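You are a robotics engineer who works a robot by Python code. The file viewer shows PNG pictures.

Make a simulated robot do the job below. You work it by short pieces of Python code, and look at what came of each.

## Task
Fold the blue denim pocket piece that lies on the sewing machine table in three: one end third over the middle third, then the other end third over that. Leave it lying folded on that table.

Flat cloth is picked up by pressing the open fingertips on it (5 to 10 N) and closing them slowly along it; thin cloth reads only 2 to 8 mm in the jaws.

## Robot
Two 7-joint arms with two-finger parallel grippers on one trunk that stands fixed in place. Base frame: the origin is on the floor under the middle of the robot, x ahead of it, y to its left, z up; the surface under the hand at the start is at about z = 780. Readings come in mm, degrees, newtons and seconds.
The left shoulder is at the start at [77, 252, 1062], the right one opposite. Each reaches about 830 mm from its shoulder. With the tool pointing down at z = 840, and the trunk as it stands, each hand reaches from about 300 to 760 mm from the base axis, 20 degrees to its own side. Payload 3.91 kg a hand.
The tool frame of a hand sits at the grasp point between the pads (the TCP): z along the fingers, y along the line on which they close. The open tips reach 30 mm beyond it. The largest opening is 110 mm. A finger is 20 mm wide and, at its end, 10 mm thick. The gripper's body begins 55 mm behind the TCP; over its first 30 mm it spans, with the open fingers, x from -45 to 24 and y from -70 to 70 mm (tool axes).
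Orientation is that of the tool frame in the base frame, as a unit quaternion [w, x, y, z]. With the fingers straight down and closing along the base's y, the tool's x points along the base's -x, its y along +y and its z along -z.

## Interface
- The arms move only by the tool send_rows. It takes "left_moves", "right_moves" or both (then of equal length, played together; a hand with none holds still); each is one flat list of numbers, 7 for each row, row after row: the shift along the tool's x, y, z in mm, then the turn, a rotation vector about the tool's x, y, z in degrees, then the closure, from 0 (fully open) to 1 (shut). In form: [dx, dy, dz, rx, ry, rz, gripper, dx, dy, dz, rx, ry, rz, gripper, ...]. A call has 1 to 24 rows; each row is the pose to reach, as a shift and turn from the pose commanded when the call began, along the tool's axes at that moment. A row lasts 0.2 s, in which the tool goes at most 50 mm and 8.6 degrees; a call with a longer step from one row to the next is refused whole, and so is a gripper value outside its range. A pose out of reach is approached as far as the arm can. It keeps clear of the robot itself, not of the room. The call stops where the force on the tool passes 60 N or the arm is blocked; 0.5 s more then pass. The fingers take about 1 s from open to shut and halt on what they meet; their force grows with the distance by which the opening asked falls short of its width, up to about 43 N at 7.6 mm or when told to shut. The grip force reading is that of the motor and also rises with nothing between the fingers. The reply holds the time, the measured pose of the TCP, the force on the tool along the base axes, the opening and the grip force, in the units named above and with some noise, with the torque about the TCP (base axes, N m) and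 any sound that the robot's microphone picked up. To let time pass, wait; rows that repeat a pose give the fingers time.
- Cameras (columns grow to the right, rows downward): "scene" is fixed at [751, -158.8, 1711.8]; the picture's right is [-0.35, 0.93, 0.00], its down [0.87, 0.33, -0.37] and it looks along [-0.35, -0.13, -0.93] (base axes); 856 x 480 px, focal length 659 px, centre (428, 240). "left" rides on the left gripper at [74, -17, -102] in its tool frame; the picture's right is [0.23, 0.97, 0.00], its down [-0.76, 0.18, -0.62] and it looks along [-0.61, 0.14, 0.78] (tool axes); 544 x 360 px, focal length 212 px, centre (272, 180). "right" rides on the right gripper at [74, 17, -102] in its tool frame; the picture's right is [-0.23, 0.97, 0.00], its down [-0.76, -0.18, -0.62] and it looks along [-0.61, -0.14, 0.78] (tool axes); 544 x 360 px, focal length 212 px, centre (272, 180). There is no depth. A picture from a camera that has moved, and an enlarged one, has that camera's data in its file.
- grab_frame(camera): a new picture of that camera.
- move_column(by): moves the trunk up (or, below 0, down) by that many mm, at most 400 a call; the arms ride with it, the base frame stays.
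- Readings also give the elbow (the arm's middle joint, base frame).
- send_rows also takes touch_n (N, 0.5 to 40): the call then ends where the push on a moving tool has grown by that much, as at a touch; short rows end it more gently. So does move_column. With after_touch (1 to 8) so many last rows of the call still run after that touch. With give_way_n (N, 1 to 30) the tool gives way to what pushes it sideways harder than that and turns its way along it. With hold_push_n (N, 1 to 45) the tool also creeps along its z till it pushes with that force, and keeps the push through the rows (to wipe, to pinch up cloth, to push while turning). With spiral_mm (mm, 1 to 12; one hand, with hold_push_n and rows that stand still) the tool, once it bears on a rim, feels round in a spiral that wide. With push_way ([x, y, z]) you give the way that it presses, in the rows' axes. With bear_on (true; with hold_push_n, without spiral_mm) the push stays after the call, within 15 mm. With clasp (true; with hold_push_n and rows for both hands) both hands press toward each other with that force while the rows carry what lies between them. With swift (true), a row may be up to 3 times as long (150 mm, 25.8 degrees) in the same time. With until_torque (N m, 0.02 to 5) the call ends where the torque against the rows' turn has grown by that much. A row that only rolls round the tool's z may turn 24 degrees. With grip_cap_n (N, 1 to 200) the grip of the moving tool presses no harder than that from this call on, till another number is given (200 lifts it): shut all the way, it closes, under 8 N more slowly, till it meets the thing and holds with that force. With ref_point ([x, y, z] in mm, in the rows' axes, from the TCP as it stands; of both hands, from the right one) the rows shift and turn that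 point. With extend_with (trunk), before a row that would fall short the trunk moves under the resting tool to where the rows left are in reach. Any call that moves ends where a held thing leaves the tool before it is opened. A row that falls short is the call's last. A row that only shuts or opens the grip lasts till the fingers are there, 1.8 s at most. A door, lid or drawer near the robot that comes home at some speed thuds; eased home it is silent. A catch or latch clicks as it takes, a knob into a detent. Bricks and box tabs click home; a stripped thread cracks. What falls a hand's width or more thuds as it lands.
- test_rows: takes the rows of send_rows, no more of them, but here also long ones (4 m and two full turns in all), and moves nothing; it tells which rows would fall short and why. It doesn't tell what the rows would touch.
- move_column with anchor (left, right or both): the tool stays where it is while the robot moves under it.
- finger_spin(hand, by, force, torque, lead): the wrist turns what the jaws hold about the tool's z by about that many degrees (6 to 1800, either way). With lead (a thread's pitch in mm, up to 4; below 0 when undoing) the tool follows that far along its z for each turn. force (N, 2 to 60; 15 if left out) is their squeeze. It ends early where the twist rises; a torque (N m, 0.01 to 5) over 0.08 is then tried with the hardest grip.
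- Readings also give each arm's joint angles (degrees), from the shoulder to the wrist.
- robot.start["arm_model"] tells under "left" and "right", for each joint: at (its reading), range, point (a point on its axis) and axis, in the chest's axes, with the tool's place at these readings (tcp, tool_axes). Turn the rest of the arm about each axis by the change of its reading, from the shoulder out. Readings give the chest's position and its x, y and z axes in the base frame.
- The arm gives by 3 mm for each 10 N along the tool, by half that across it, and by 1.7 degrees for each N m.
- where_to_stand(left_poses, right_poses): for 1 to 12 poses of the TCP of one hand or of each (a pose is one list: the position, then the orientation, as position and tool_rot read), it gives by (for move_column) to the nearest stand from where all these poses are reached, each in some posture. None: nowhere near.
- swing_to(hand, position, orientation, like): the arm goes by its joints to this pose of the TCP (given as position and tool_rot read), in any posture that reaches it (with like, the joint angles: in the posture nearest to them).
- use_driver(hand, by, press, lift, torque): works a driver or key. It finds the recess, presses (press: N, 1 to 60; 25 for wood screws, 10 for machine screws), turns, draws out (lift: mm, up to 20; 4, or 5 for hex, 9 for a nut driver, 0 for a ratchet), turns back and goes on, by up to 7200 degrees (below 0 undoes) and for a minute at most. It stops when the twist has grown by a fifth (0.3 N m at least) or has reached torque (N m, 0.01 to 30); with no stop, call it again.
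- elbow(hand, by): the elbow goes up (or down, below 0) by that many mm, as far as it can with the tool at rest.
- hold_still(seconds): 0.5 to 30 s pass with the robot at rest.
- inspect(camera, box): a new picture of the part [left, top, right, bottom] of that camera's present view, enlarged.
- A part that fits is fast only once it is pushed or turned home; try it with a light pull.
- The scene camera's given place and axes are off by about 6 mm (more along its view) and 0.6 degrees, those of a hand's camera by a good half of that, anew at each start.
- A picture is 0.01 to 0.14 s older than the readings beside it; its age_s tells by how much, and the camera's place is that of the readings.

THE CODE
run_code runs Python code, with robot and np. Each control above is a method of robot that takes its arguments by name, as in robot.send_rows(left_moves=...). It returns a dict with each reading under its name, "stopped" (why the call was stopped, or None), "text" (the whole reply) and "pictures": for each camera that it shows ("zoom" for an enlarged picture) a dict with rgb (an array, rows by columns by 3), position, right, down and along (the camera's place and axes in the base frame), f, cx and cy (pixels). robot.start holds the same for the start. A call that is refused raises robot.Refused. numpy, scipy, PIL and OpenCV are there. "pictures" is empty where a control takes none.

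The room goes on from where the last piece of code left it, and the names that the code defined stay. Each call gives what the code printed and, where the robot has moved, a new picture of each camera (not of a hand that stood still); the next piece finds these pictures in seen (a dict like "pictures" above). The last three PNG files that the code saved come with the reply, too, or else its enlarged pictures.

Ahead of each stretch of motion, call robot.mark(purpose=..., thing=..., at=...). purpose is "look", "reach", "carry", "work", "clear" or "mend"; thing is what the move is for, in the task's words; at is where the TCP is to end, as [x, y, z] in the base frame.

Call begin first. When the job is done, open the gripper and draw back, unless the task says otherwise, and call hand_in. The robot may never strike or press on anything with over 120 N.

Request:
begin()

```text
The code runs in /workdir/runs/start0.
time_s: 0.0
left_position: [498.0, -7.5, 1001.8]
left_tool_rot: [0.0, -0.001, 1.0, 0.0]
left_contact_force: [-0.4, 0.8, 0.1]
left_moment: [0.01, -0.01, 0.01]
left_finger_gap: 110.0
left_grip_force: 0.1
left_joint angles: [120.6, 5.9, -64.7, 85.1, 85.9, -114.9, 78.0]
left_elbow: [408.9, 258.4, 1067.2]
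right_position: [397.4, -447.5, 1042.0]
right_tool_rot: [0.001, -0.001, 1.0, 0.0]
right_contact_force: [0.6, -0.1, -0.2]
right_moment: [-0.03, -0.02, -0.02]
right_finger_gap: 109.9
right_grip_force: 0.1
right_joint angles: [30.0, 112.6, 16.5, 111.3, 116.1, -94.0, 25.9]
right_elbow: [108.8, -558.4, 1198.9]
trunk travel left (down, up): [-325.0, 189.0]
chest position: [59.7, 0.2, 1073.2]
chest axes: [[0.8457, -0.0002, -0.5337], [0.0002, 1.0, 0.0], [0.5337, -0.0001, 0.8457]]
at 0 s; pictures: scene, right, left
```

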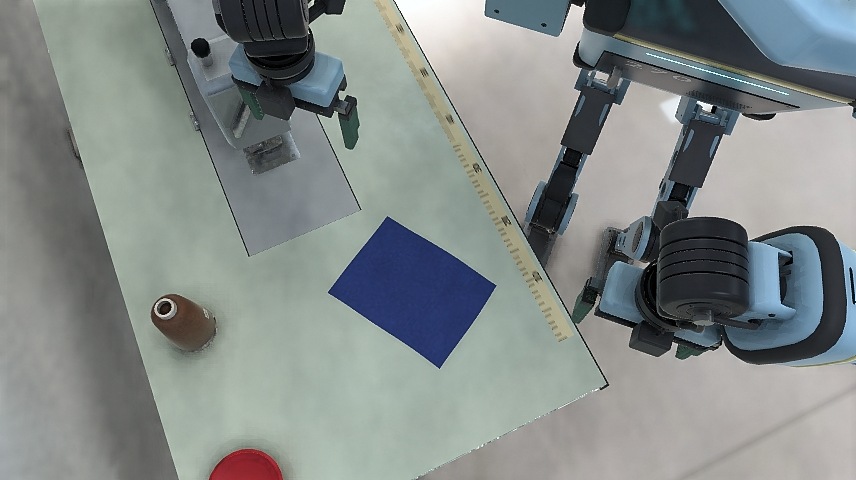

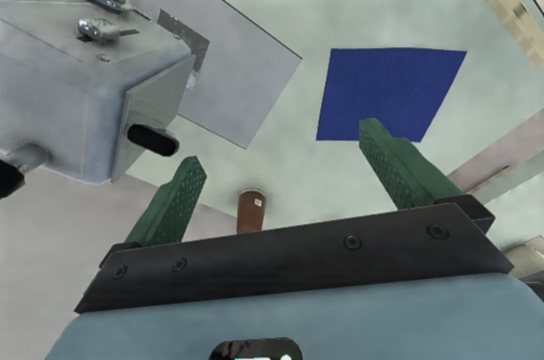

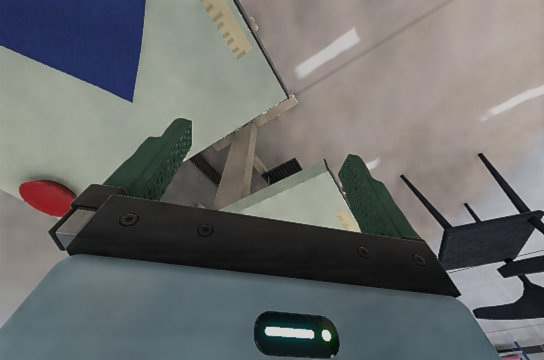

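```python
import numpy as np, cv2
from PIL import Image
S=robot.start
print(S.keys())
P=S['pictures']
for k,v in P.items():
    print(k,{a:(np.round(b,4).tolist() if a!='rgb' else b.shape) for a,b in v.items()})
def ray(p,u,v):
    d=np.array(p['along'])+np.array(p['right'])*(u-p['cx'])/p['f']+np.array(p['down'])*(v-p['cy'])/p['f']
    return np.array(p['position'],float),d/np.linalg.norm(d)
def onz(p,u,v,z=780):
    o,d=ray(p,u,v); return o+d*(z-o[2])/d[2]
def proj(p,X):
    r=np.array(X,float)-np.array(p['position'])
    zz=r@np.array(p['along'])
    return np.array([p['cx']+p['f']*(r@np.array(p['right']))/zz,p['cy']+p['f']*(r@np.array(p['down']))/zz])
for uv in [(388,216),(496,286),(440,368),(328,292),(608,385),(361,209),(249,256),(185,330),(245,470)]:
    print(uv,onz(P['scene'],*uv).round(1))
for uv in [(331,48),(467,51),(421,143),(316,140)]:
    print(uv,onz(P['right'],*uv).round(1))
print(onz(P['left'],133,102))
print(S['arm_model'])
r=robot.inspect(camera='scene',box=[300,190,530,390])
print(r['text'])
```

```text
dict_keys(['stopped', 'text', 'time_s', 'left_position', 'left_tool_rot', 'left_contact_force', 'left_moment', 'left_finger_gap', 'left_grip_force', 'left_joint angles', 'left_elbow', 'right_position', 'right_tool_rot', 'right_contact_force', 'right_moment', 'right_finger_gap', 'right_grip_force', 'right_joint angles', 'right_elbow', 'trunk travel left (down, up)', 'chest position', 'chest axes', 'pictures', 'arm_model'])
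scene {'position': [751.0, -158.8, 1711.8], 'right': [-0.3549, 0.9349, 0.0], 'down': [0.8688, 0.3297, -0.3695], 'along': [-0.3455, -0.1311, -0.9292], 'f': 659.4, 'cx': 428.0, 'cy': 240.0, 'age_s': 0.043, 'rgb': (480, 856, 3)}
right {'position': [322.7, -429.6, 1142.3], 'right': [0.2249, 0.9744, -0.0015], 'down': [0.7621, -0.175, 0.6235], 'along': [0.6072, -0.1413, -0.7819], 'f': 212.3, 'cx': 272.0, 'cy': 180.0, 'age_s': 0.045, 'rgb': (360, 544, 3)}
left {'position': [425.7, -26.8, 1103.6], 'right': [-0.2291, 0.9734, 0.0003], 'down': [0.7621, 0.1791, 0.6223], 'along': [0.6057, 0.1427, -0.7828], 'f': 212.3, 'cx': 272.0, 'cy': 180.0, 'age_s': 0.049, 'rgb': (360, 544, 3)}
(388, 216) [ 389.2 -362.1  780. ]
(496, 286) [ 437.3 -170.2  780. ]
(440, 368) [ 580.3 -205.4  780. ]
(328, 292) [ 534.  -398.8  780. ]
(608, 385) [519.2  22.5 780. ]
(361, 209) [ 393.  -405.7  780. ]
(249, 256) [ 524.5 -533.1  780. ]
(185, 330) [ 659.6 -568.4  780. ]
(245, 470) [ 800.3 -401.5  780. ]
(331, 48) [ 383.3 -355.8  780. ]
(467, 51) [ 432.  -161.5  780. ]
(421, 143) [ 579.6 -196.7  780. ]
(316, 140) [ 528.2 -391.9  780. ]
[ 577.86662268 -206.06666269  780.        ]
{'left': {'at': [120.56, 5.91, -64.68, 85.12, 85.91, -114.89, 78.02], 'range': [[-66.0, 170.0], [-23.0, 147.0], [-147.0, 147.0], [2.0, 144.0], [-164.0, 164.0], [-115.0, 115.0], [-172.0, 172.0]], 'point': [[20.0, 182.0, 0.0], [20.0, 252.0, 0.0], [105.5, 262.3, 50.5], [300.9, 259.3, 180.8], [320.6, 177.5, 239.7], [307.3, -7.9, 335.2], [336.6, -7.9, 288.7]], 'axis': [[0.0, -1.0, 0.0], [-0.5084, 0.0, 0.8611], [-0.8566, -0.103, -0.5057], [0.4975, -0.4254, -0.756], [0.0639, 0.8871, -0.4571], [-0.8274, -0.2089, -0.5212], [-0.533, 0.0, 0.8461]], 'slides': [False, False, False, False, False, False, False], 'tcp': [408.5, -7.9, 174.5], 'tool_axes':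 [[-0.8461, -0.0014, -0.533], [-0.0012, 1.0, -0.0008], [0.533, 0.0, -0.8461]]}, 'right': {'at': [30.05, 112.61, 16.46, 111.26, 116.08, -93.97, 25.86], 'range': [[-66.0, 170.0], [-23.0, 147.0], [-147.0, 147.0], [2.0, 144.0], [-164.0, 164.0], [-115.0, 115.0], [-172.0, 172.0]], 'point': [[20.0, -182.0, 0.0], [20.0, -252.0, 0.0], [0.8, -344.2, 33.2], [-23.1, -556.0, 132.0], [50.0, -537.7, 201.8], [200.7, -446.6, 314.2], [230.1, -446.6, 267.7]], 'axis': [[0.0, -1.0, 0.0], [-0.8656, 0.0, -0.5007], [-0.1925, -0.9231, 0.3328], [-0.6886, 0.3687, 0.6244], [0.7214, 0.4362, 0.5379], [0.3692, -0.8993, 0.2342], [0.5346, -0.0006, -0.8451]], 'slides': [False, False, False, False, False, False, False], 'tcp': [302.3, -446.7, 153.6], 'tool_axes': [[-0.8451, -0.0012, -0.5346], [-0.0007, 1.0, -0.0011], [0.5346, -0.0006, -0.8451]]}}
2.40 times; it has an f, cx and cy of its own
at 0 s; pictures: 002_zoom.png
```

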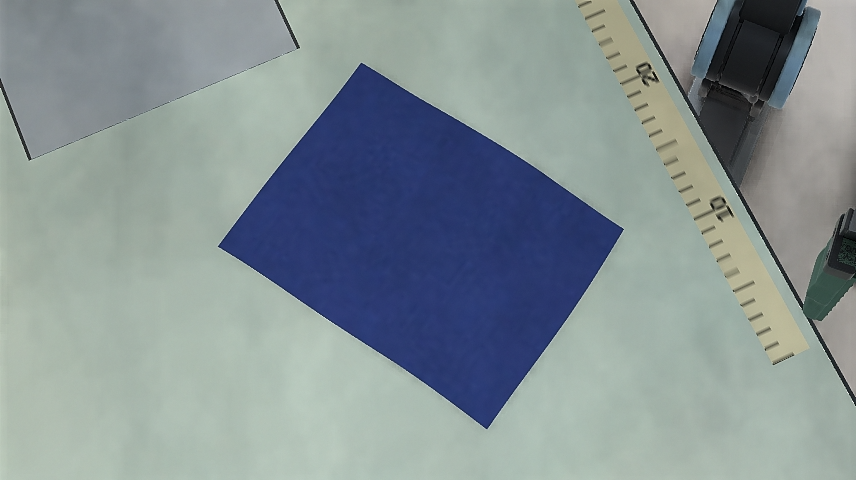

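```python
zs=robot.inspect(camera='scene',box=[315,205,510,380])['pictures']['zoom']
zr=robot.inspect(camera='right',box=[300,30,480,160])['pictures']['zoom']
zm=robot.inspect(camera='scene',box=[130,0,400,200])['pictures']['zoom']
print(zs['rgb'].shape,zr['rgb'].shape,zm['rgb'].shape)
```

```text
(480, 856, 3) (360, 544, 3) (480, 856, 3)
at 0 s; pictures: 003_zoom.png, 004_zoom.png, 005_zoom.png
```

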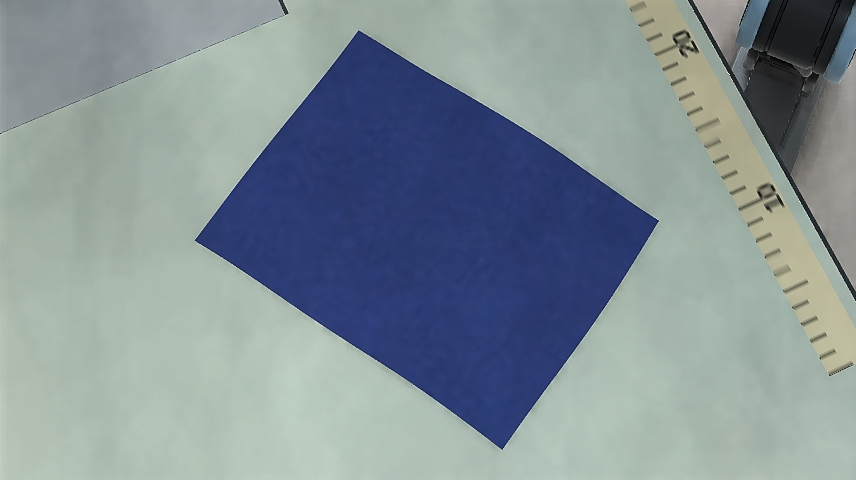

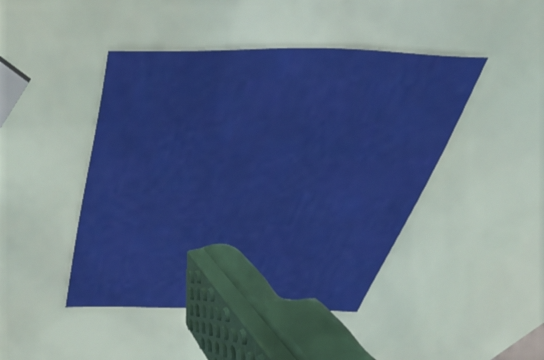

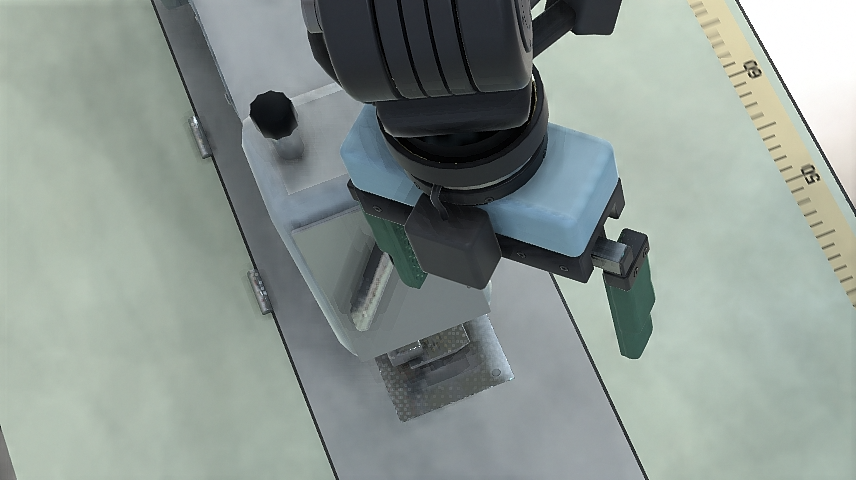

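```python
def tri(obs):
    A=np.zeros((3,3));b=np.zeros(3);rs=[]
    for p,u,v in obs:
        o,d=ray(p,u,v);M=np.eye(3)-np.outer(d,d);A+=M;b+=M@o;rs.append((o,M))
    X=np.linalg.solve(A,b)
    return X.round(1),[round(float(np.linalg.norm(M@(X-o))),1) for o,M in rs]
print('plate top back',tri([(zm,291,231),(P['right'],111,182)]))
print('plate bottom back',tri([(zm,357,356),(P['right'],174,124)]))
print('knob',tri([(zm,273,112),(P['right'],0,180)]))
for a,b in [((359,31),(108,52)),((659,221),(488,58)),((503,449),(358,311)),((195,240),(66,306))]:
    print(tri([(zs,*a),(zr,*b)]),onz(zs,*a).round(1),onz(zr,*b).round(1))
print(tri([(zs,503,449),(P['left'],133,102)]))
print('bed',tri([(P['scene'],361,209),(P['right'],302,58)]),tri([(P['scene'],249,256),(P['right'],246,149)]))
print('table corner',tri([(P['scene'],608,385),(P['left'],290,97)]))
z1=robot.inspect(camera='right',box=[0,0,272,200])['pictures']['zoom']
z2=robot.inspect(camera='left',box=[0,0,170,120])['pictures']['zoom']
z3=robot.inspect(camera='left',box=[90,90,440,260])['pictures']['zoom']
```

```text
plate top back (array([ 402.9, -589.2, 1002.2]), [0.2, 0.2])
plate bottom back (array([ 407.2, -583.9,  878.4]), [1.9, 1.9])
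knob (array([ 362.8, -606.2, 1043.8]), [0.6, 0.6])
(array([ 387. , -359.6,  779.3]), [4.4, 4.4]) [ 390.  -362.9  780. ] [ 384.3 -356.2  780. ]
(array([ 434. , -166.6,  784. ]), [4.4, 4.4]) [ 436.3 -169.4  780. ] [ 432.3 -160.1  780. ]
(array([ 579. , -201.8,  782. ]), [4.3, 4.3]) [ 581.4 -205.3  780. ] [ 578. -197.  780.]
(array([ 532.7, -396.1,  777. ]), [4.1, 4.1]) [ 535.  -399.1  780. ] [ 529.1 -392.7  780. ]
(array([ 580. , -206.5,  777.1]), [1.4, 1.4])
bed (array([ 389.5, -402.5,  777.2]), [4.6, 4.6]) (array([ 522.4, -532.6,  772.4]), [3.3, 3.3])
table corner (array([518. ,  23.2, 775.2]), [0.3, 0.3])
at 0 s; pictures: 006_zoom.png, 007_zoom.png, 008_zoom.png
```

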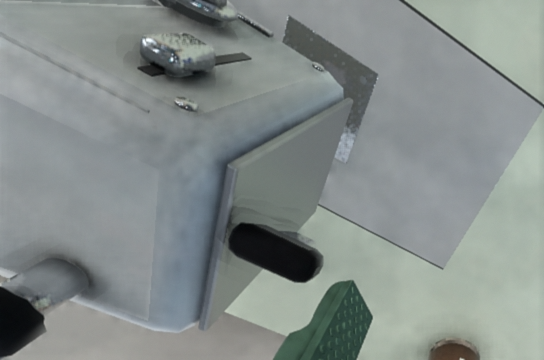

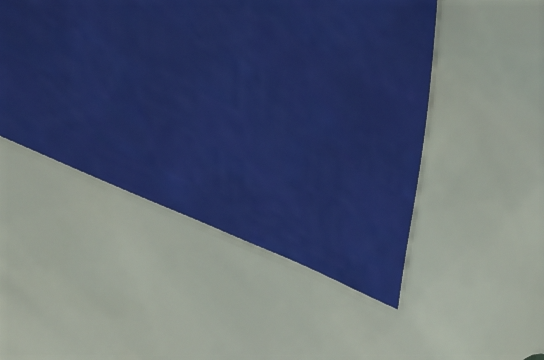

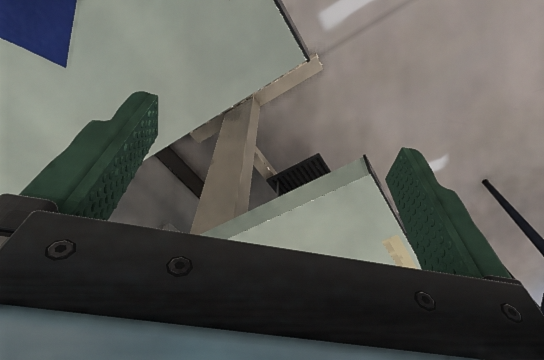

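```python
import matplotlib
```

```text
Traceback (most recent call last):
  File "code4", line 2, in <module>
    import matplotlib
ModuleNotFoundError: No module named 'matplotlib'
at 0 s; pictures: none, as the robot has not moved
```

```python
za=robot.inspect(camera='right',box=[322,20,412,80])['pictures']['zoom']
zb=robot.inspect(camera='right',box=[385,20,475,80])['pictures']['zoom']
def topedge(p):
    im=p['rgb'].astype(float); g=im[...,1]
    pts=[]
    for x in range(im.shape[1]):
        col=g[:,x]; idx=np.where(col<90)[0]
        if len(idx)<30: continue
        y=idx[0]
        if y<8: continue
        hi=col[y-7:y-4].mean(); lo=col[y+4:y+7].mean()
        yy=y-4+np.sum(np.clip((col[y-4:y+4]-lo)/(hi-lo),0,1))
        pts.append(onz(p,x+.5,yy)[:2])
    return np.array(pts)
A0=np.array([384.3,-356.2]);B0=np.array([432.3,-160.1]);uu=(B0-A0)/np.linalg.norm(B0-A0);nn=np.array([uu[1],-uu[0]])
img=np.full((500,1100,3),255,np.uint8)
for p,c in((za,(255,0,0)),(zb,(0,0,255))):
    E=topedge(p); s=(E-A0)@uu; t=(E-A0)@nn
    for a,b in zip(s,t): cv2.circle(img,(int(30+a*5),int(250+b*50)),1,c,-1)
for a in range(0,210,10): cv2.line(img,(30+a*5,0),(30+a*5,15),(0,0,0))
Image.fromarray(img).save('edge.png')
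```

```text
at 0 s; pictures: edge.png
```

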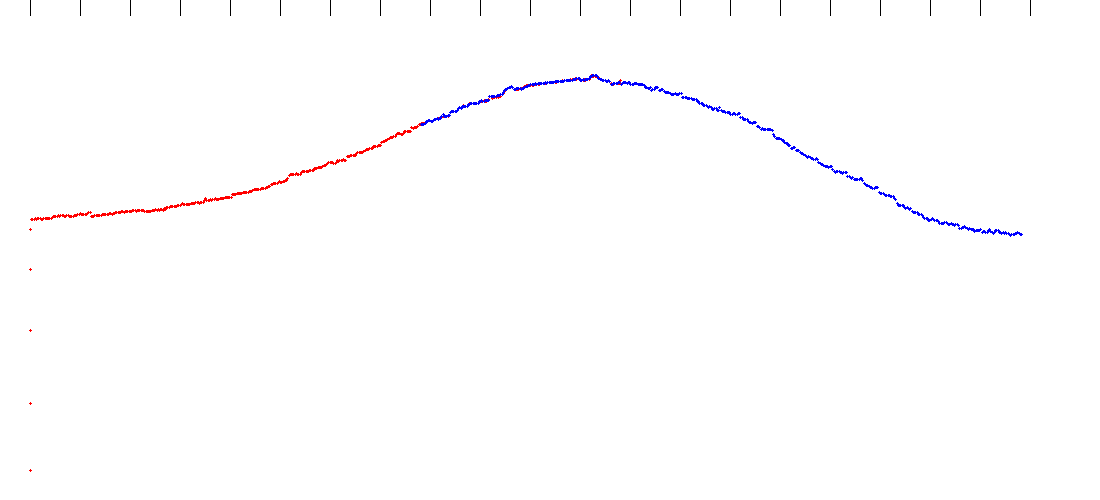

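```python
from scipy.spatial.transform import Rotation as Rot
Es=[]
for p in (za,zb):
    E=topedge(p); s=(E-A0)@uu; t=(E-A0)@nn
    m=(s>1.5)&(s<197)&(t<0.5)
    Es.append(np.c_[s[m],t[m]])
E=np.vstack(Es); Ltot=np.linalg.norm(B0-A0)
for N in range(6,22):
    kn=np.linspace(0,Ltot,N+1)
    B=np.stack([np.interp(E[:,0],kn,np.eye(N+1)[i]) for i in range(N+1)],1)
    c=np.linalg.lstsq(B,E[:,1],rcond=None)[0]
    print(N,round(float(np.std(B@c-E[:,1])),4),end='; ')
print()
def q2R(q): return Rot.from_quat([q[1],q[2],q[3],q[0]]).as_matrix()
def R2q(R):
    q=Rot.from_matrix(R).as_quat(); return [float(q[3]),float(q[0]),float(q[1]),float(q[2])]
AM=S['arm_model']
def fk(hand,q,st):
    m=AM[hand]; T=np.eye(4); pts=[]
    for i in range(7):
        p=np.array(m['point'][i]);a=np.array(m['axis'][i]);a=a/np.linalg.norm(a)
        pts.append((T@np.r_[p,1])[:3])
        R=Rot.from_rotvec(a*np.radians(q[i]-m['at'][i])).as_matrix()
        Ti=np.eye(4);Ti[:3,:3]=R;Ti[:3,3]=p-R@p; T=T@Ti
    pts.append((T@np.r_[m['tcp'],1])[:3])
    C=np.array(st['chest axes']).T; c=np.array(st['chest position'])
    return np.array([c+C@p for p in pts]), C@T[:3,:3]@np.array(m['tool_axes']).T
pts,R=fk('right',S['right_joint angles'],S);print(pts.round(0),R.round(2))
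cs=np.array([[387,-359.6],[434,-166.0],[579.5,-202.5],[532.5,-396]])
Cc=cs.mean(0); U=((cs[1]-cs[0])+(cs[2]-cs[3]))/2; L=np.linalg.norm(U); U=np.r_[U/L,0]; V=np.array([U[1],-U[0],0]); Z=np.array([0,0,1.])
print(Cc,U,V,L)
ZT=780.
def W(s,t,h): return np.r_[Cc,ZT]+s*U+t*V+h*Z
def Rl(lean):
    # lean>0: the gripper's body leans toward +U
    a=np.radians(lean); z=-(np.cos(a)*Z+np.sin(a)*U); x=-V; y=np.cross(z,x); return np.c_[x,y,z]
def rows_from(p0,R0,poses):
    out=[]
    for p,R,g in poses:
        out+=list(R0.T@(np.array(p)-p0))+list(np.degrees(Rot.from_matrix(R0.T@R).as_rotvec()))+[g]
    return [float(x) for x in out]
def tip(s,h,lean,t=0):
    R=Rl(lean); return W(s,t,h)-30*R[:,2],R
p0=np.array(S['right_position']);R0=q2R(S['right_tool_rot'])
for lean in (30,45,60):
    ps=[(*tip(-85,60,0),.6),(*tip(-85,0,0),.6),(*tip(-40,45,lean/2),1),(*tip(20,12,lean),1)]
    print(lean,robot.test_rows(right_moves=rows_from(p0,R0,ps))['text'])
    ps=[(*tip(85,60,0),.6),(*tip(85,0,0),.6),(*tip(40,45,-lean/2),1),(*tip(-20,12,-lean),1)]
    print(-lean,robot.test_rows(right_moves=rows_from(p0,R0,ps))['text'])
```

```text
6 0.0632; 7 0.0548; 8 0.043; 9 0.0354; 10 0.0316; 11 0.0325; 12 0.0339; 13 0.0308; 14 0.0298; 15 0.0302; 16 0.0276; 17 0.0262; 18 0.0237; 19 0.0265; 20 0.0262; 21 0.0253; 
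[[  77. -182. 1063.]
 [  77. -252. 1063.]
 [  78. -344. 1101.]
 [ 111. -556. 1197.]
 [ 210. -537. 1217.]
 [ 397. -446. 1232.]
 [ 397. -446. 1177.]
 [ 397. -446. 1042.]] [[-1. -0. -0.]
 [-0.  1. -0.]
 [ 0. -0. -1.]]
[ 483.25  -281.025] [0.23597362 0.97175946 0.        ] [ 0.97175946 -0.23597362  0.        ] 199.17480387840226
30 every row is in reach
-30 every row is in reach
45 right hand would fall short: row 4 (row 4: joint 2, 6 at its end (1 is at the shoulder); short by 24.0 mm and 7.0 degrees; another posture of the arm reaches the last pose; with extend_with the robot looks for a place from which the rows are in reach)
-45 every row is in reach
60 right hand would fall short: row 4 (row 4: joint 2, 6 at its end (1 is at the shoulder); short by 49.0 mm and 18.0 degrees; another posture of the arm reaches the last pose; with extend_with the robot looks for a place from which the rows are in reach)
-60 every row is in reach
at 0 s; pictures: scene
```

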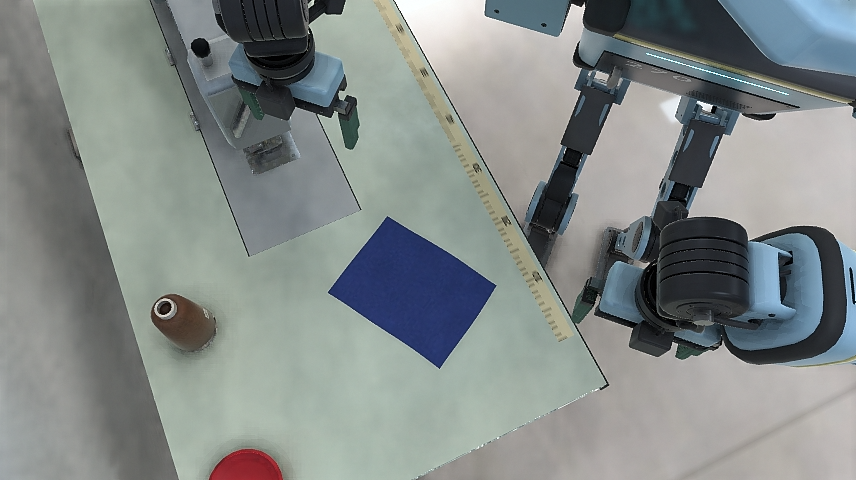

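```python
from scipy.spatial.transform import Slerp
for lean in (33,36,40):
    ps=[(*tip(-85,60,0),.6),(*tip(-85,0,0),.6),(*tip(-40,35,lean/2),1),(*tip(0,12,lean),1)]
    print(lean,robot.test_rows(right_moves=rows_from(p0,R0,ps))['text'])
def clos(g): return float(np.clip(1-g/110.,0,1))
def ease(n): 
    x=np.arange(1,n+1)/n; return 0.5-0.5*np.cos(np.pi*x)
def line(pa,Ra,ga,pb,Rb,gb,n):
    sl=Slerp([0,1],Rot.from_matrix([Ra,Rb]))
    return [(pa+(pb-pa)*e,sl(min(e,1)).as_matrix(),ga+(gb-ga)*min(1,e*1.2)) for e in ease(n)]
last=S
def cur(): return np.array(last['right_position']),q2R(last['right_tool_rot'])
def show(r):
    p=np.array(r['right_position']);R=q2R(r['right_tool_rot']);t=p+30*R[:,2]-W(0,0,0)
    print('t',r['time_s'],'stopped',r['stopped'],'| tip s,t,h',np.round([t@U,t@V,t[2]],1),'lean',round(float(np.degrees(np.arctan2(-R[:,2]@U,-R[2,2]))),1),'side',round(float(np.degrees(np.arcsin(R[:,2]@V))),1),'gap',r['right_finger_gap'],'grip',r['right_grip_force'],'F',r['right_contact_force'],'M',r['right_moment'],'elbow',r['right_elbow'],'q',r['right_joint angles'])
def send(poses,base=None,**kw):
    global last
    pa,Ra=base if base is not None else cur()
    last=robot.send_rows(right_moves=rows_from(pa,Ra,poses),**kw); show(last); return last
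pb,Rb=tip(-80,25,0)
robot.mark(purpose='reach',thing='right end of the blue denim pocket piece',at=[float(x) for x in tip(-80,0,0)[0]])
r=send(line(p0,R0,0,pb,Rb,clos(32),9))
cmd=(pb,Rb)
```

```text
33 every row is in reach
36 every row is in reach
40 every row is in reach
t 2.3 stopped None | tip s,t,h [-78.9   0.1  24.2] lean 0.2 side -0.1 gap 31.6 grip 0.0 F [-0.2, -0.4, 0.7] M [0.01, -0.02, 0.01] elbow [253.4, -501.0, 1194.3] q [-13.3, 129.6, 23.0, 113.0, 106.8, -54.5, 54.6]
at 2 s; pictures: scene, right
```

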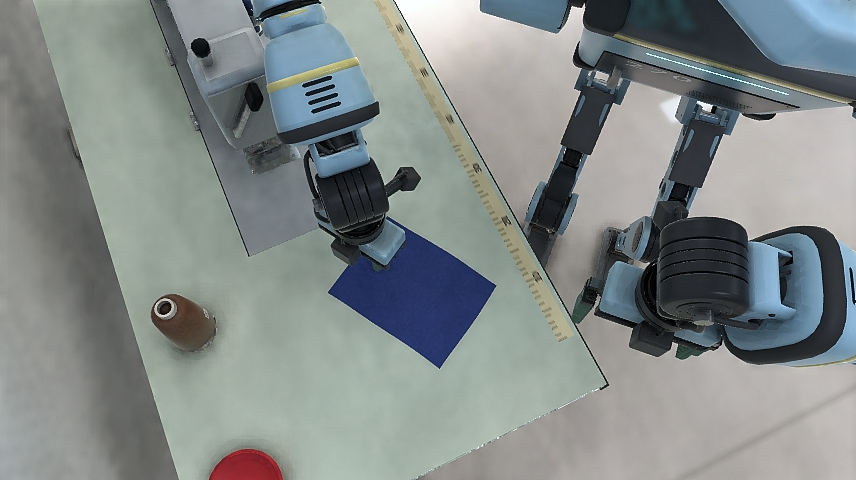

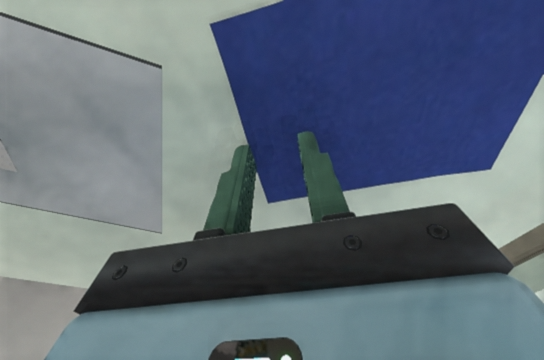

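```python
def st(X): 
    d=np.array(X)-W(0,0,0); return np.round([d@U,d@V,d[2]],1)
ph=seen['right']; hover_pic=ph; hover=last
z=robot.inspect(camera='right',box=[205,115,345,208])['pictures']['zoom']
zf=robot.inspect(camera='right',box=[150,0,400,166])['pictures']['zoom']
for uv in [(210,24),(268,203),(491,169)]:
    print(uv,st(onz(ph,*uv)),st(onz(ph,*uv,z=776)))
print(tri([(ph,210,24),(zr,108,52)]),tri([(ph,268,203),(zr,66,306)]),tri([(ph,491,169),(zr,358,311)]))
print(tri([(ph,162,67),(P['right'],302,58)]),tri([(ph,162,233),(P['right'],246,149)]))
p,R=cur()
for y in (-15.8,15.8):
    for x in (-10,0,10):
        print(x,y,proj(z,p+R@np.array([x,y,30])).round(0))
```

```text
(210, 24) [-99.1 -76.6   0. ] [-100.1  -76.7   -4. ]
(268, 203) [-101.    75.6    0. ] [-102.1   79.4   -4. ]
(491, 169) [104.   78.5   0. ] [108.3  82.4  -4. ]
(array([ 384.7, -357.6,  784.2]), [1.3, 1.3]) (array([ 525.1, -393.3,  788.1]), [0.6, 0.6]) (array([ 569. , -206.9,  792.8]), [1.5, 1.5])
(array([ 388. , -399.7,  782.5]), [2.0, 2.0]) (array([ 516.3, -525.9,  784.2]), [1.2, 1.2])
-10 -15.8 [193. 188.]
0 -15.8 [178. 145.]
10 -15.8 [162.  98.]
-10 15.8 [355. 156.]
0 15.8 [346. 110.]
10 15.8 [336.  60.]
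at 2 s; pictures: 023_zoom.png, 024_zoom.png
```

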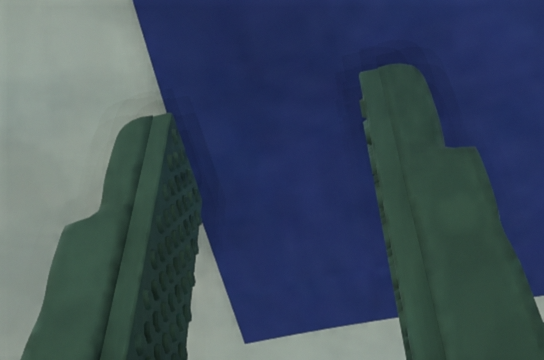

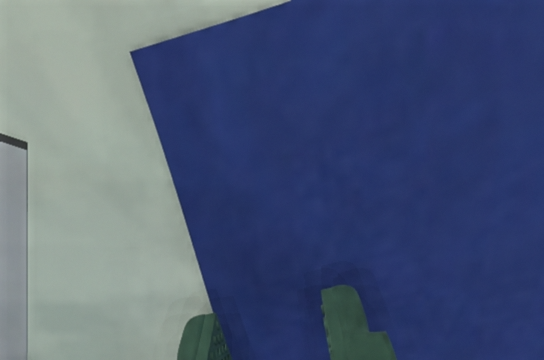

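```python
def leftedge(p):
    im=p['rgb'].astype(float); g=im[...,1]; pts=[]
    for y in range(im.shape[0]):
        row=g[y]; bl=np.where((im[y,:,2]-im[y,:,1]>25))[0]
        if len(bl)<30: continue
        x=bl[0]
        if x<14: continue
        hi=row[x-12:x-8].mean(); lo=row[x+8:x+12].mean()
        if hi<120: continue
        xx=x-8+np.sum(np.clip((row[x-8:x+8]-lo)/(hi-lo),0,1))
        d=onz(p,xx,y+.5,z=783)-W(0,0,0); pts.append([d@V,d@U])
    return np.array(pts)
Es=[]
for b in ([185,20,275,80],[195,72,285,132],[215,145,305,205]):
    Es.append(leftedge(robot.inspect(camera='right',box=b)['pictures']['zoom']))
img=np.full((500,1100,3),255,np.uint8)
for E,c in zip(Es,((255,0,0),(0,0,255),(0,140,0))):
    for a,b in E: cv2.circle(img,(int(550+a*6.5),int(250+(b+99)*80)),1,c,-1)
    print(E[::40].round(1).tolist())
for a in range(-80,81,10): cv2.line(img,(int(550+a*6.5),0),(int(550+a*6.5),15),(0,0,0))
Image.fromarray(img).save('edge.png')
```

```text
[[-76.8, -91.4], [-75.3, -98.8], [-72.0, -98.8], [-68.5, -98.7], [-65.0, -98.7], [-61.3, -98.7], [-57.5, -98.7], [-53.6, -98.7], [-49.6, -98.8]]
[[-50.4, -98.7], [-46.3, -98.8], [-41.9, -98.9], [-37.5, -99.0], [-32.9, -99.1], [-28.1, -99.3], [-23.1, -99.5], [-17.9, -99.6], [-12.5, -99.9]]
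[[36.1, -100.8], [44.1, -100.8], [52.4, -100.8], [61.3, -100.8], [70.6, -100.7]]
at 2 s; pictures: edge.png
```

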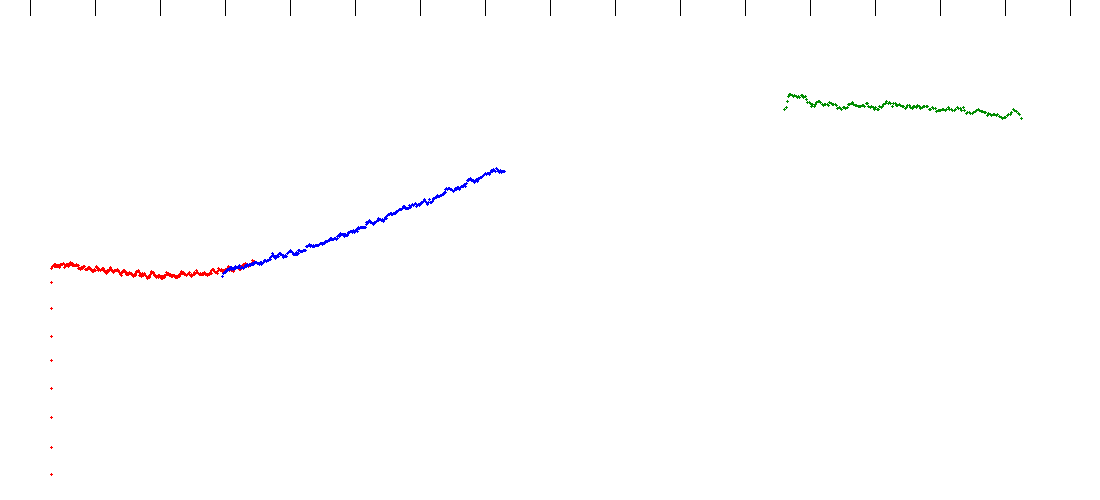

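```python
g=clos(32)
ps=[(*tip(-81,h,0),g) for h in (19,14,10,7,4,2,0,-2,-4,-6,-8)]
r=send(ps,base=cmd,touch_n=4)
print(r['text'])
z=robot.inspect(camera='right',box=[205,100,345,193])['pictures']['zoom']
```

```text
t 4.4 stopped stopped in row 8 (right hand): the force on the tool changed by as much as was asked; the commanded pose now lies on the row's line, as far along as the tool got | tip s,t,h [-80.8   1.3   0.2] lean 0.2 side -0.1 gap 31.6 grip 0.1 F [0.5, -0.3, 0.7] M [0.02, 0.02, 0.0] elbow [263.8, -501.3, 1189.8] q [-16.7, 130.1, 22.6, 112.4, 104.7, -51.5, 55.5]
time_s: 4.4
left_position: [497.9, -7.4, 1001.8]
left_tool_rot: [0.0, -0.001, 1.0, 0.0]
left_contact_force: [-0.4, -0.5, 0.3]
left_moment: [-0.03, -0.02, -0.01]
left_finger_gap: 110.0
left_grip_force: 0.1
left_joint angles: [120.6, 5.9, -64.7, 85.1, 85.9, -114.9, 78.0]
left_elbow: [408.9, 258.4, 1067.2]
right_position: [465.5, -359.7, 810.2]
right_tool_rot: [-0.001, 0.118, 0.993, -0.002]
right_contact_force: [0.5, -0.3, 0.7]
right_moment: [0.02, 0.02, 0.0]
right_finger_gap: 31.6
right_grip_force: 0.1
right_joint angles: [-16.7, 130.1, 22.6, 112.4, 104.7, -51.5, 55.5]
right_elbow: [263.8, -501.3, 1189.8]
right joints allow a turn about the tool's z of: [130.0, -230.0]
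trunk travel left (down, up): [-325.0, 189.0]
chest position: [59.6, 0.2, 1073.2]
chest axes: [[0.8457, 0.0, -0.5336], [0.0, 1.0, 0.0], [0.5336, 0.0, 0.8457]]
stopped in row 8 (right hand): the force on the tool changed by as much as was asked; the commanded pose now lies on the row's line, as far along as the tool got
at 4 s; pictures: scene, right, 029_zoom.png
```

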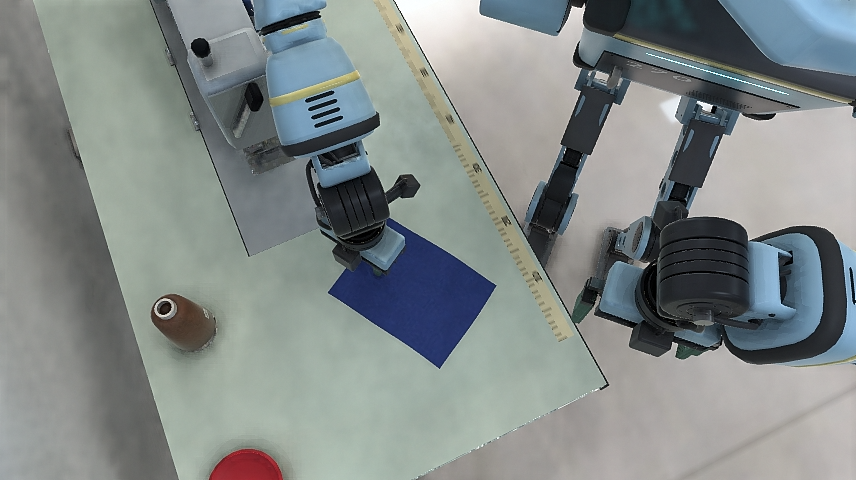

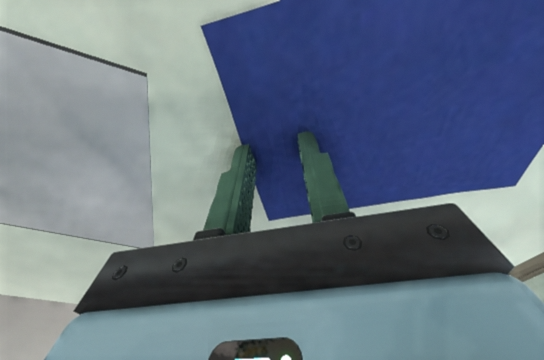

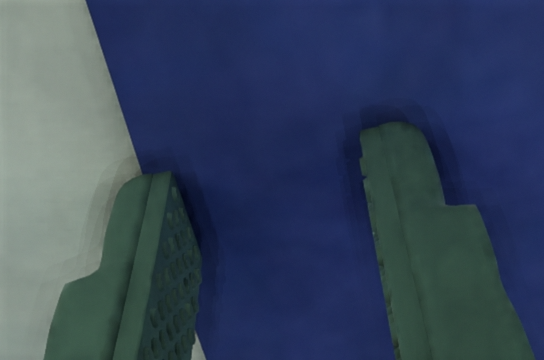

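```python
robot.mark(purpose='work',thing='pinch up the right end of the denim pocket piece',at=[float(x) for x in cur()[0]])
gs=[32,32,32,32,28.5,25,21.5,18,14.5,11,7.5,4,0,0]
rows=[]
for g in gs: rows+=[0,0,0,0,0,0,clos(g)]
last=robot.send_rows(right_moves=rows,hold_push_n=7); show(last)
z=robot.inspect(camera='right',box=[205,100,345,193])['pictures']['zoom']
z=robot.inspect(camera='scene',box=[315,205,510,380])['pictures']['zoom']
```

```text
t 7.7 stopped None | tip s,t,h [-80.2   1.7  -0.1] lean 0.1 side 0.0 gap 0.0 grip 33.0 F [0.7, 0.2, 6.9] M [0.01, 0.02, -0.03] elbow [263.6, -497.7, 1186.2] q [-16.8, 130.1, 22.7, 112.3, 104.7, -51.4, 55.5]
at 8 s; pictures: scene, right, 032_zoom.png, 033_zoom.png
```

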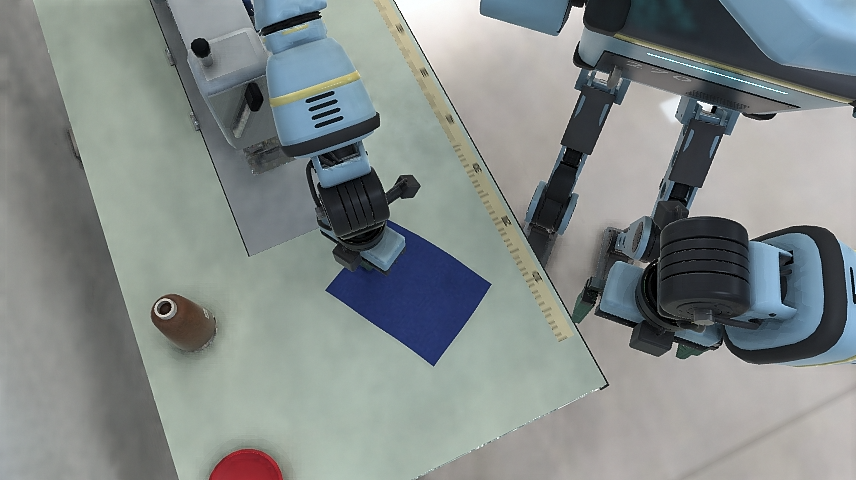

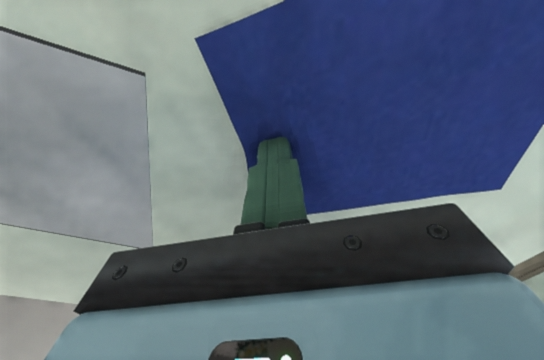

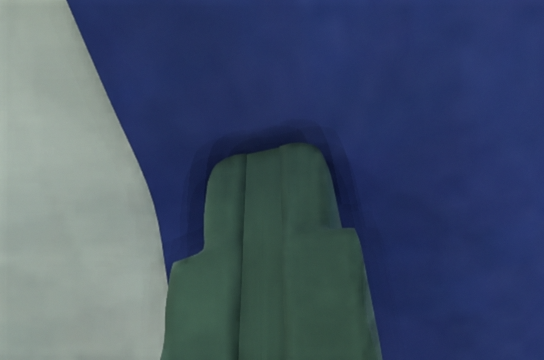

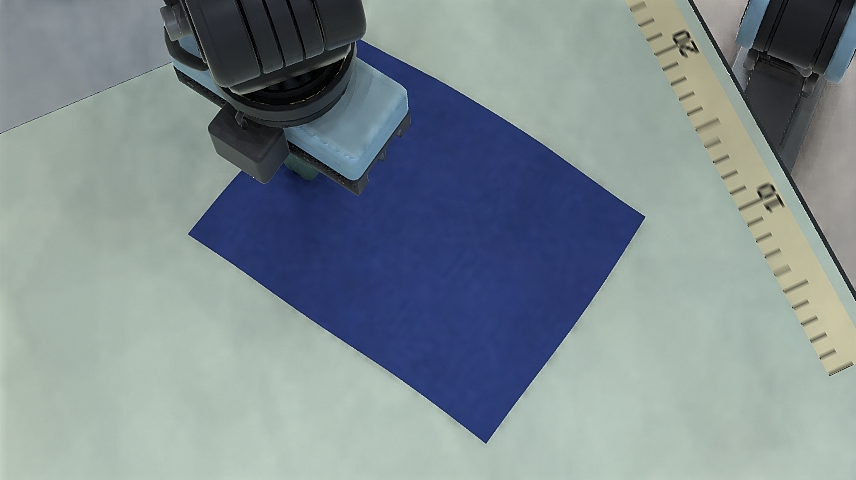

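```python
z=robot.inspect(camera='right',box=[228,110,318,170])['pictures']['zoom']
im=z['rgb'].astype(float); Image.fromarray(np.clip((im/255)**0.6*300,0,255).astype(np.uint8)).resize((1088,720),Image.BICUBIC).save('a.png')
z2=robot.inspect(camera='right',box=[150,0,450,230])['pictures']['zoom']
im=z2['rgb'].astype(float); b=im[...,2]; Image.fromarray(np.clip((b-70)*4,0,255).astype(np.uint8)).resize((1088,720),Image.BICUBIC).save('b.png')
z3=robot.inspect(camera='scene',box=[315,205,510,380])['pictures']['zoom']
im=z3['rgb'].astype(float); b=im[...,2]; Image.fromarray(np.clip((b-70)*4,0,255).astype(np.uint8)).save('c.png')
for a in [(359,31),(659,221),(503,449),(195,240)]: print('before',st(onz(zs,*a)))
for a in [(645,217),(486,443),(188,234)]: print('now',st(onz(z3,*a)))
print(st(onz(seen['right'],195,38)),st(onz(seen['right'],202,26)),st(onz(seen['right'],501,189)),st(onz(seen['right'],515,186)))
```

```text
before [-101.5  -71.3    0. ]
before [ 97.4 -72.    0. ]
before [96.8 77.5  0. ]
before [-102.6   78.1    0. ]
now [ 89.9 -69.6   0. ]
now [87.8 79.9  0. ]
now [-107.7   77.6    0. ]
[-104.9  -71.3    0. ] [-99.2 -75.1   0. ] [94.3 81.7  0. ] [104.   80.6   0. ]
at 8 s; pictures: a.png, b.png, c.png
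```

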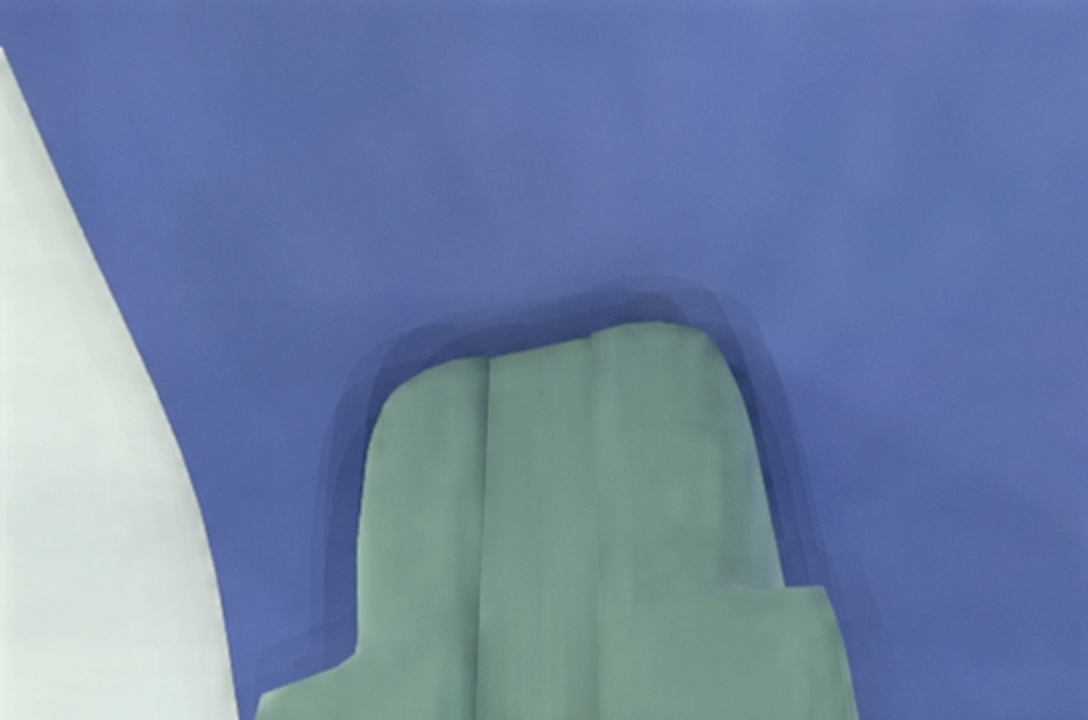

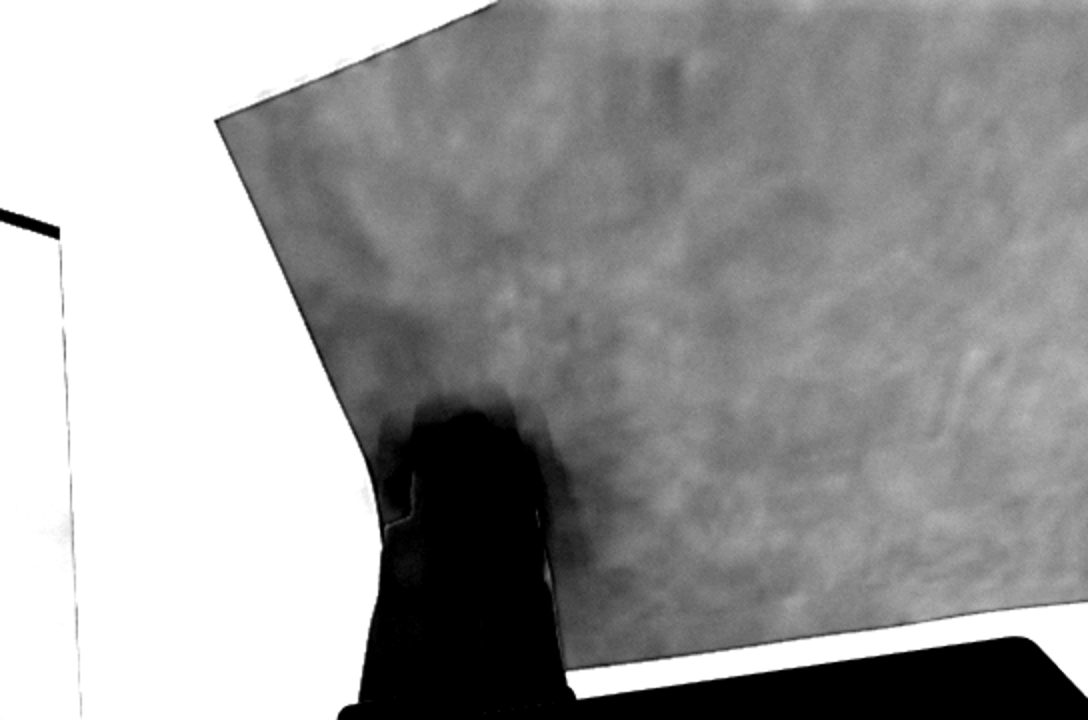

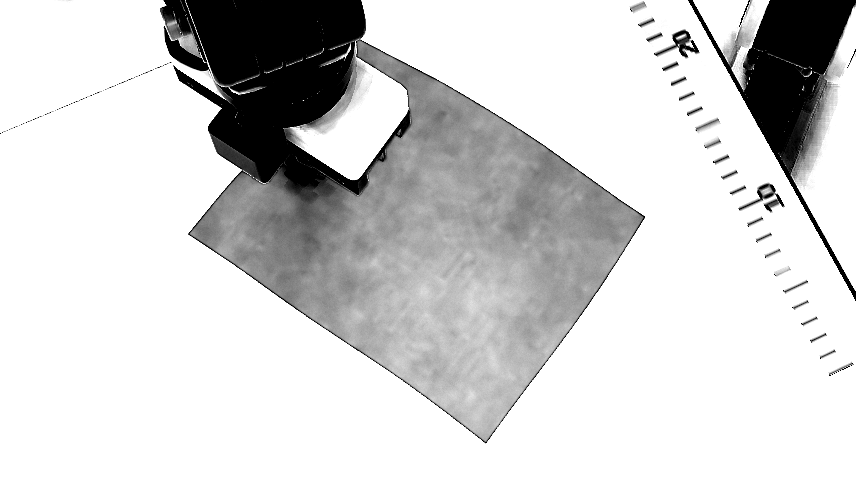

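```python
robot.mark(purpose='work',thing='lift the right end of the denim pocket piece',at=[float(x) for x in tip(-79,14,0)[0]])
pa,Ra=cur(); base=(pa-np.array([0,0,2.0]),Ra)
r=send([(*tip(-80,3,0,1.5),1),(*tip(-79.5,9,0,1.5),1),(*tip(-79,14,0,1.5),1)],base=base)
z=robot.inspect(camera='right',box=[205,100,345,193])['pictures']['zoom']
z=robot.inspect(camera='scene',box=[315,205,510,380])['pictures']['zoom']
```

```text
t 8.6 stopped None | tip s,t,h [-79.7  -1.6  13.5] lean 0.2 side -0.1 gap 0.0 grip 32.8 F [0.4, -1.3, -0.1] M [0.0, 0.0, -0.01] elbow [256.5, -502.3, 1193.4] q [-14.9, 129.8, 22.9, 112.9, 105.8, -53.1, 55.1]
at 9 s; pictures: scene, right, 039_zoom.png, 040_zoom.png
```

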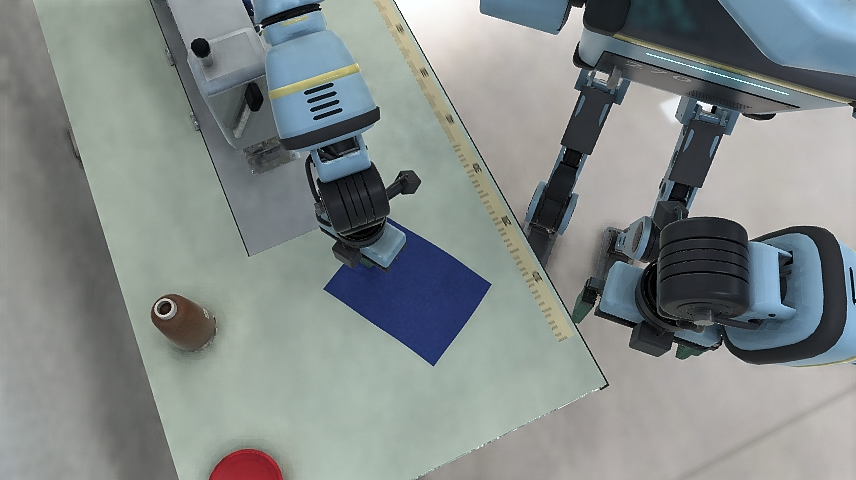

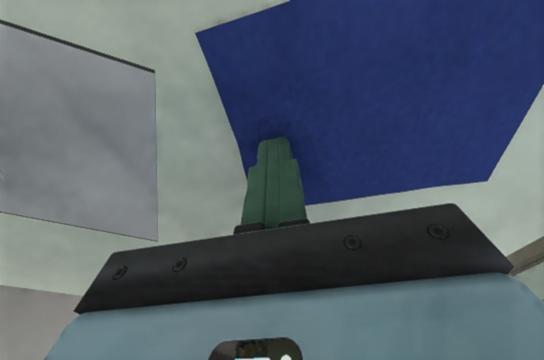

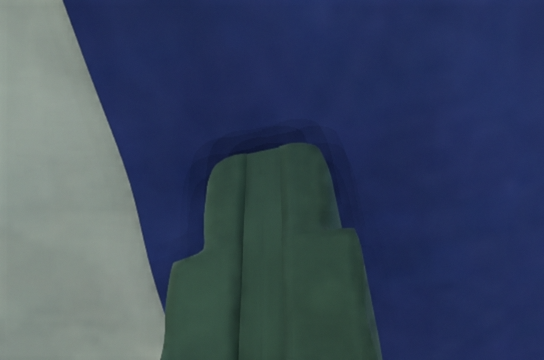

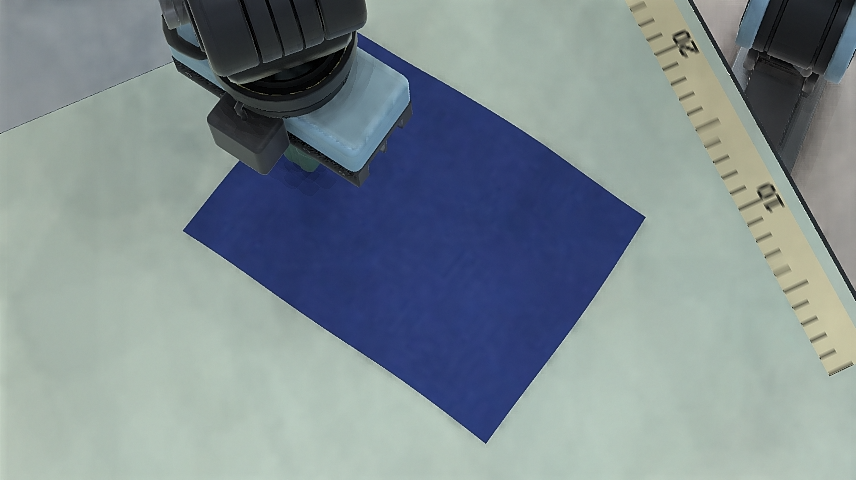

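```python
def leftedge(p,zz=780):
    im=p['rgb'].astype(float); g=im[...,1]; pts=[]
    for y in range(im.shape[0]):
        row=g[y]; bl=np.where((im[y,:,2]-im[y,:,1]>20))[0]
        if len(bl)<10: continue
        x=bl[0]
        if x<14 or row[x-8:x-4].mean()<110: continue
        d=onz(p,x,y+.5,z=zz)-W(0,0,0); pts.append([d@V,d@U])
    return np.array(pts)
zz=robot.inspect(camera='right',box=[150,20,400,186])['pictures']['zoom']
print(leftedge(zz)[::15].round(1).tolist())
for a in [(645,217),(486,443),(183,231)]: print('now',st(onz(z,*a)))
print(st(onz(seen['right'],195,33)),st(onz(seen['right'],488,181)))
```

```text
[[-75.9, -84.3], [-75.5, -96.4], [-74.7, -106.9], [-71.3, -106.8], [-67.8, -106.7], [-64.1, -106.3], [-60.3, -106.2], [-56.4, -106.1], [-52.4, -106.3], [-48.2, -106.1], [-43.8, -106.0], [-39.3, -106.2], [-34.6, -106.1], [-29.7, -106.3], [-24.6, -106.1], [-19.4, -106.3], [-13.8, -106.2], [-8.0, -106.1], [-1.9, -106.3], [4.3, -106.9], [10.8, -107.5], [17.5, -108.5], [24.7, -109.1]]
now [ 89.9 -69.6   0. ]
now [87.8 79.9  0. ]
now [-111.    77.8    0. ]
[-106.8  -75.2    0. ] [95.1 80.4  0. ]
at 9 s; pictures: 042_zoom.png
```

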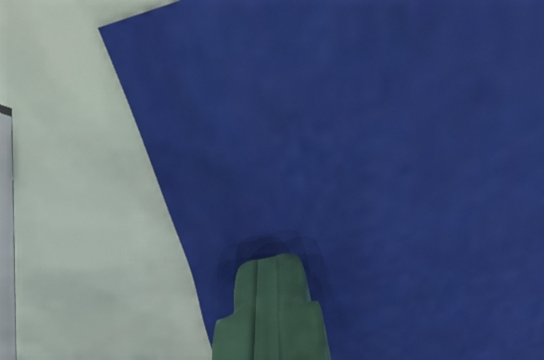

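```python
def subedge(p,zz=780,w=7):
    im=p['rgb'].astype(float); g=im[...,1]; pts=[]
    for y in range(im.shape[0]):
        row=g[y]; bl=np.where((im[y,:,2]-im[y,:,1]>20)&(row<90))[0]
        if len(bl)<10: continue
        x=bl[0]
        if x<w+4: continue
        hi=row[x-w-3:x-w].mean(); lo=row[x+w:x+w+3].mean()
        if hi<110 or (im[y,x+w+2,2]-im[y,x+w+2,1])<15: continue
        xx=x-w+np.sum(np.clip((row[x-w:x+w]-lo)/(hi-lo),0,1))
        d=onz(p,xx,y+.5,z=zz)-W(0,0,0); pts.append([d@V,d@U])
    return np.array(pts)
E1=subedge(z2,w=4)
E2=np.vstack([subedge(robot.inspect(camera='right',box=b)['pictures']['zoom']) for b in ([175,36,265,96],[190,85,280,145],[205,125,295,185])])
img=np.full((700,1100,3),255,np.uint8)
for a,b in E1: cv2.circle(img,(int(820+a*10),int(50+(b+105)*35)),1,(255,0,0),-1)
for a,b in E2: cv2.circle(img,(int(820+a*10),int(600+(b+106)*70)),1,(0,0,255),-1)
for a in range(-80,31,10): cv2.line(img,(int(820+a*10),0),(int(820+a*10),700),(200,200,200)); cv2.putText(img,str(a),(820+a*10,15),0,.5,(0,0,0))
Image.fromarray(img).save('edge.png')
```

```text
at 9 s; pictures: edge.png
```

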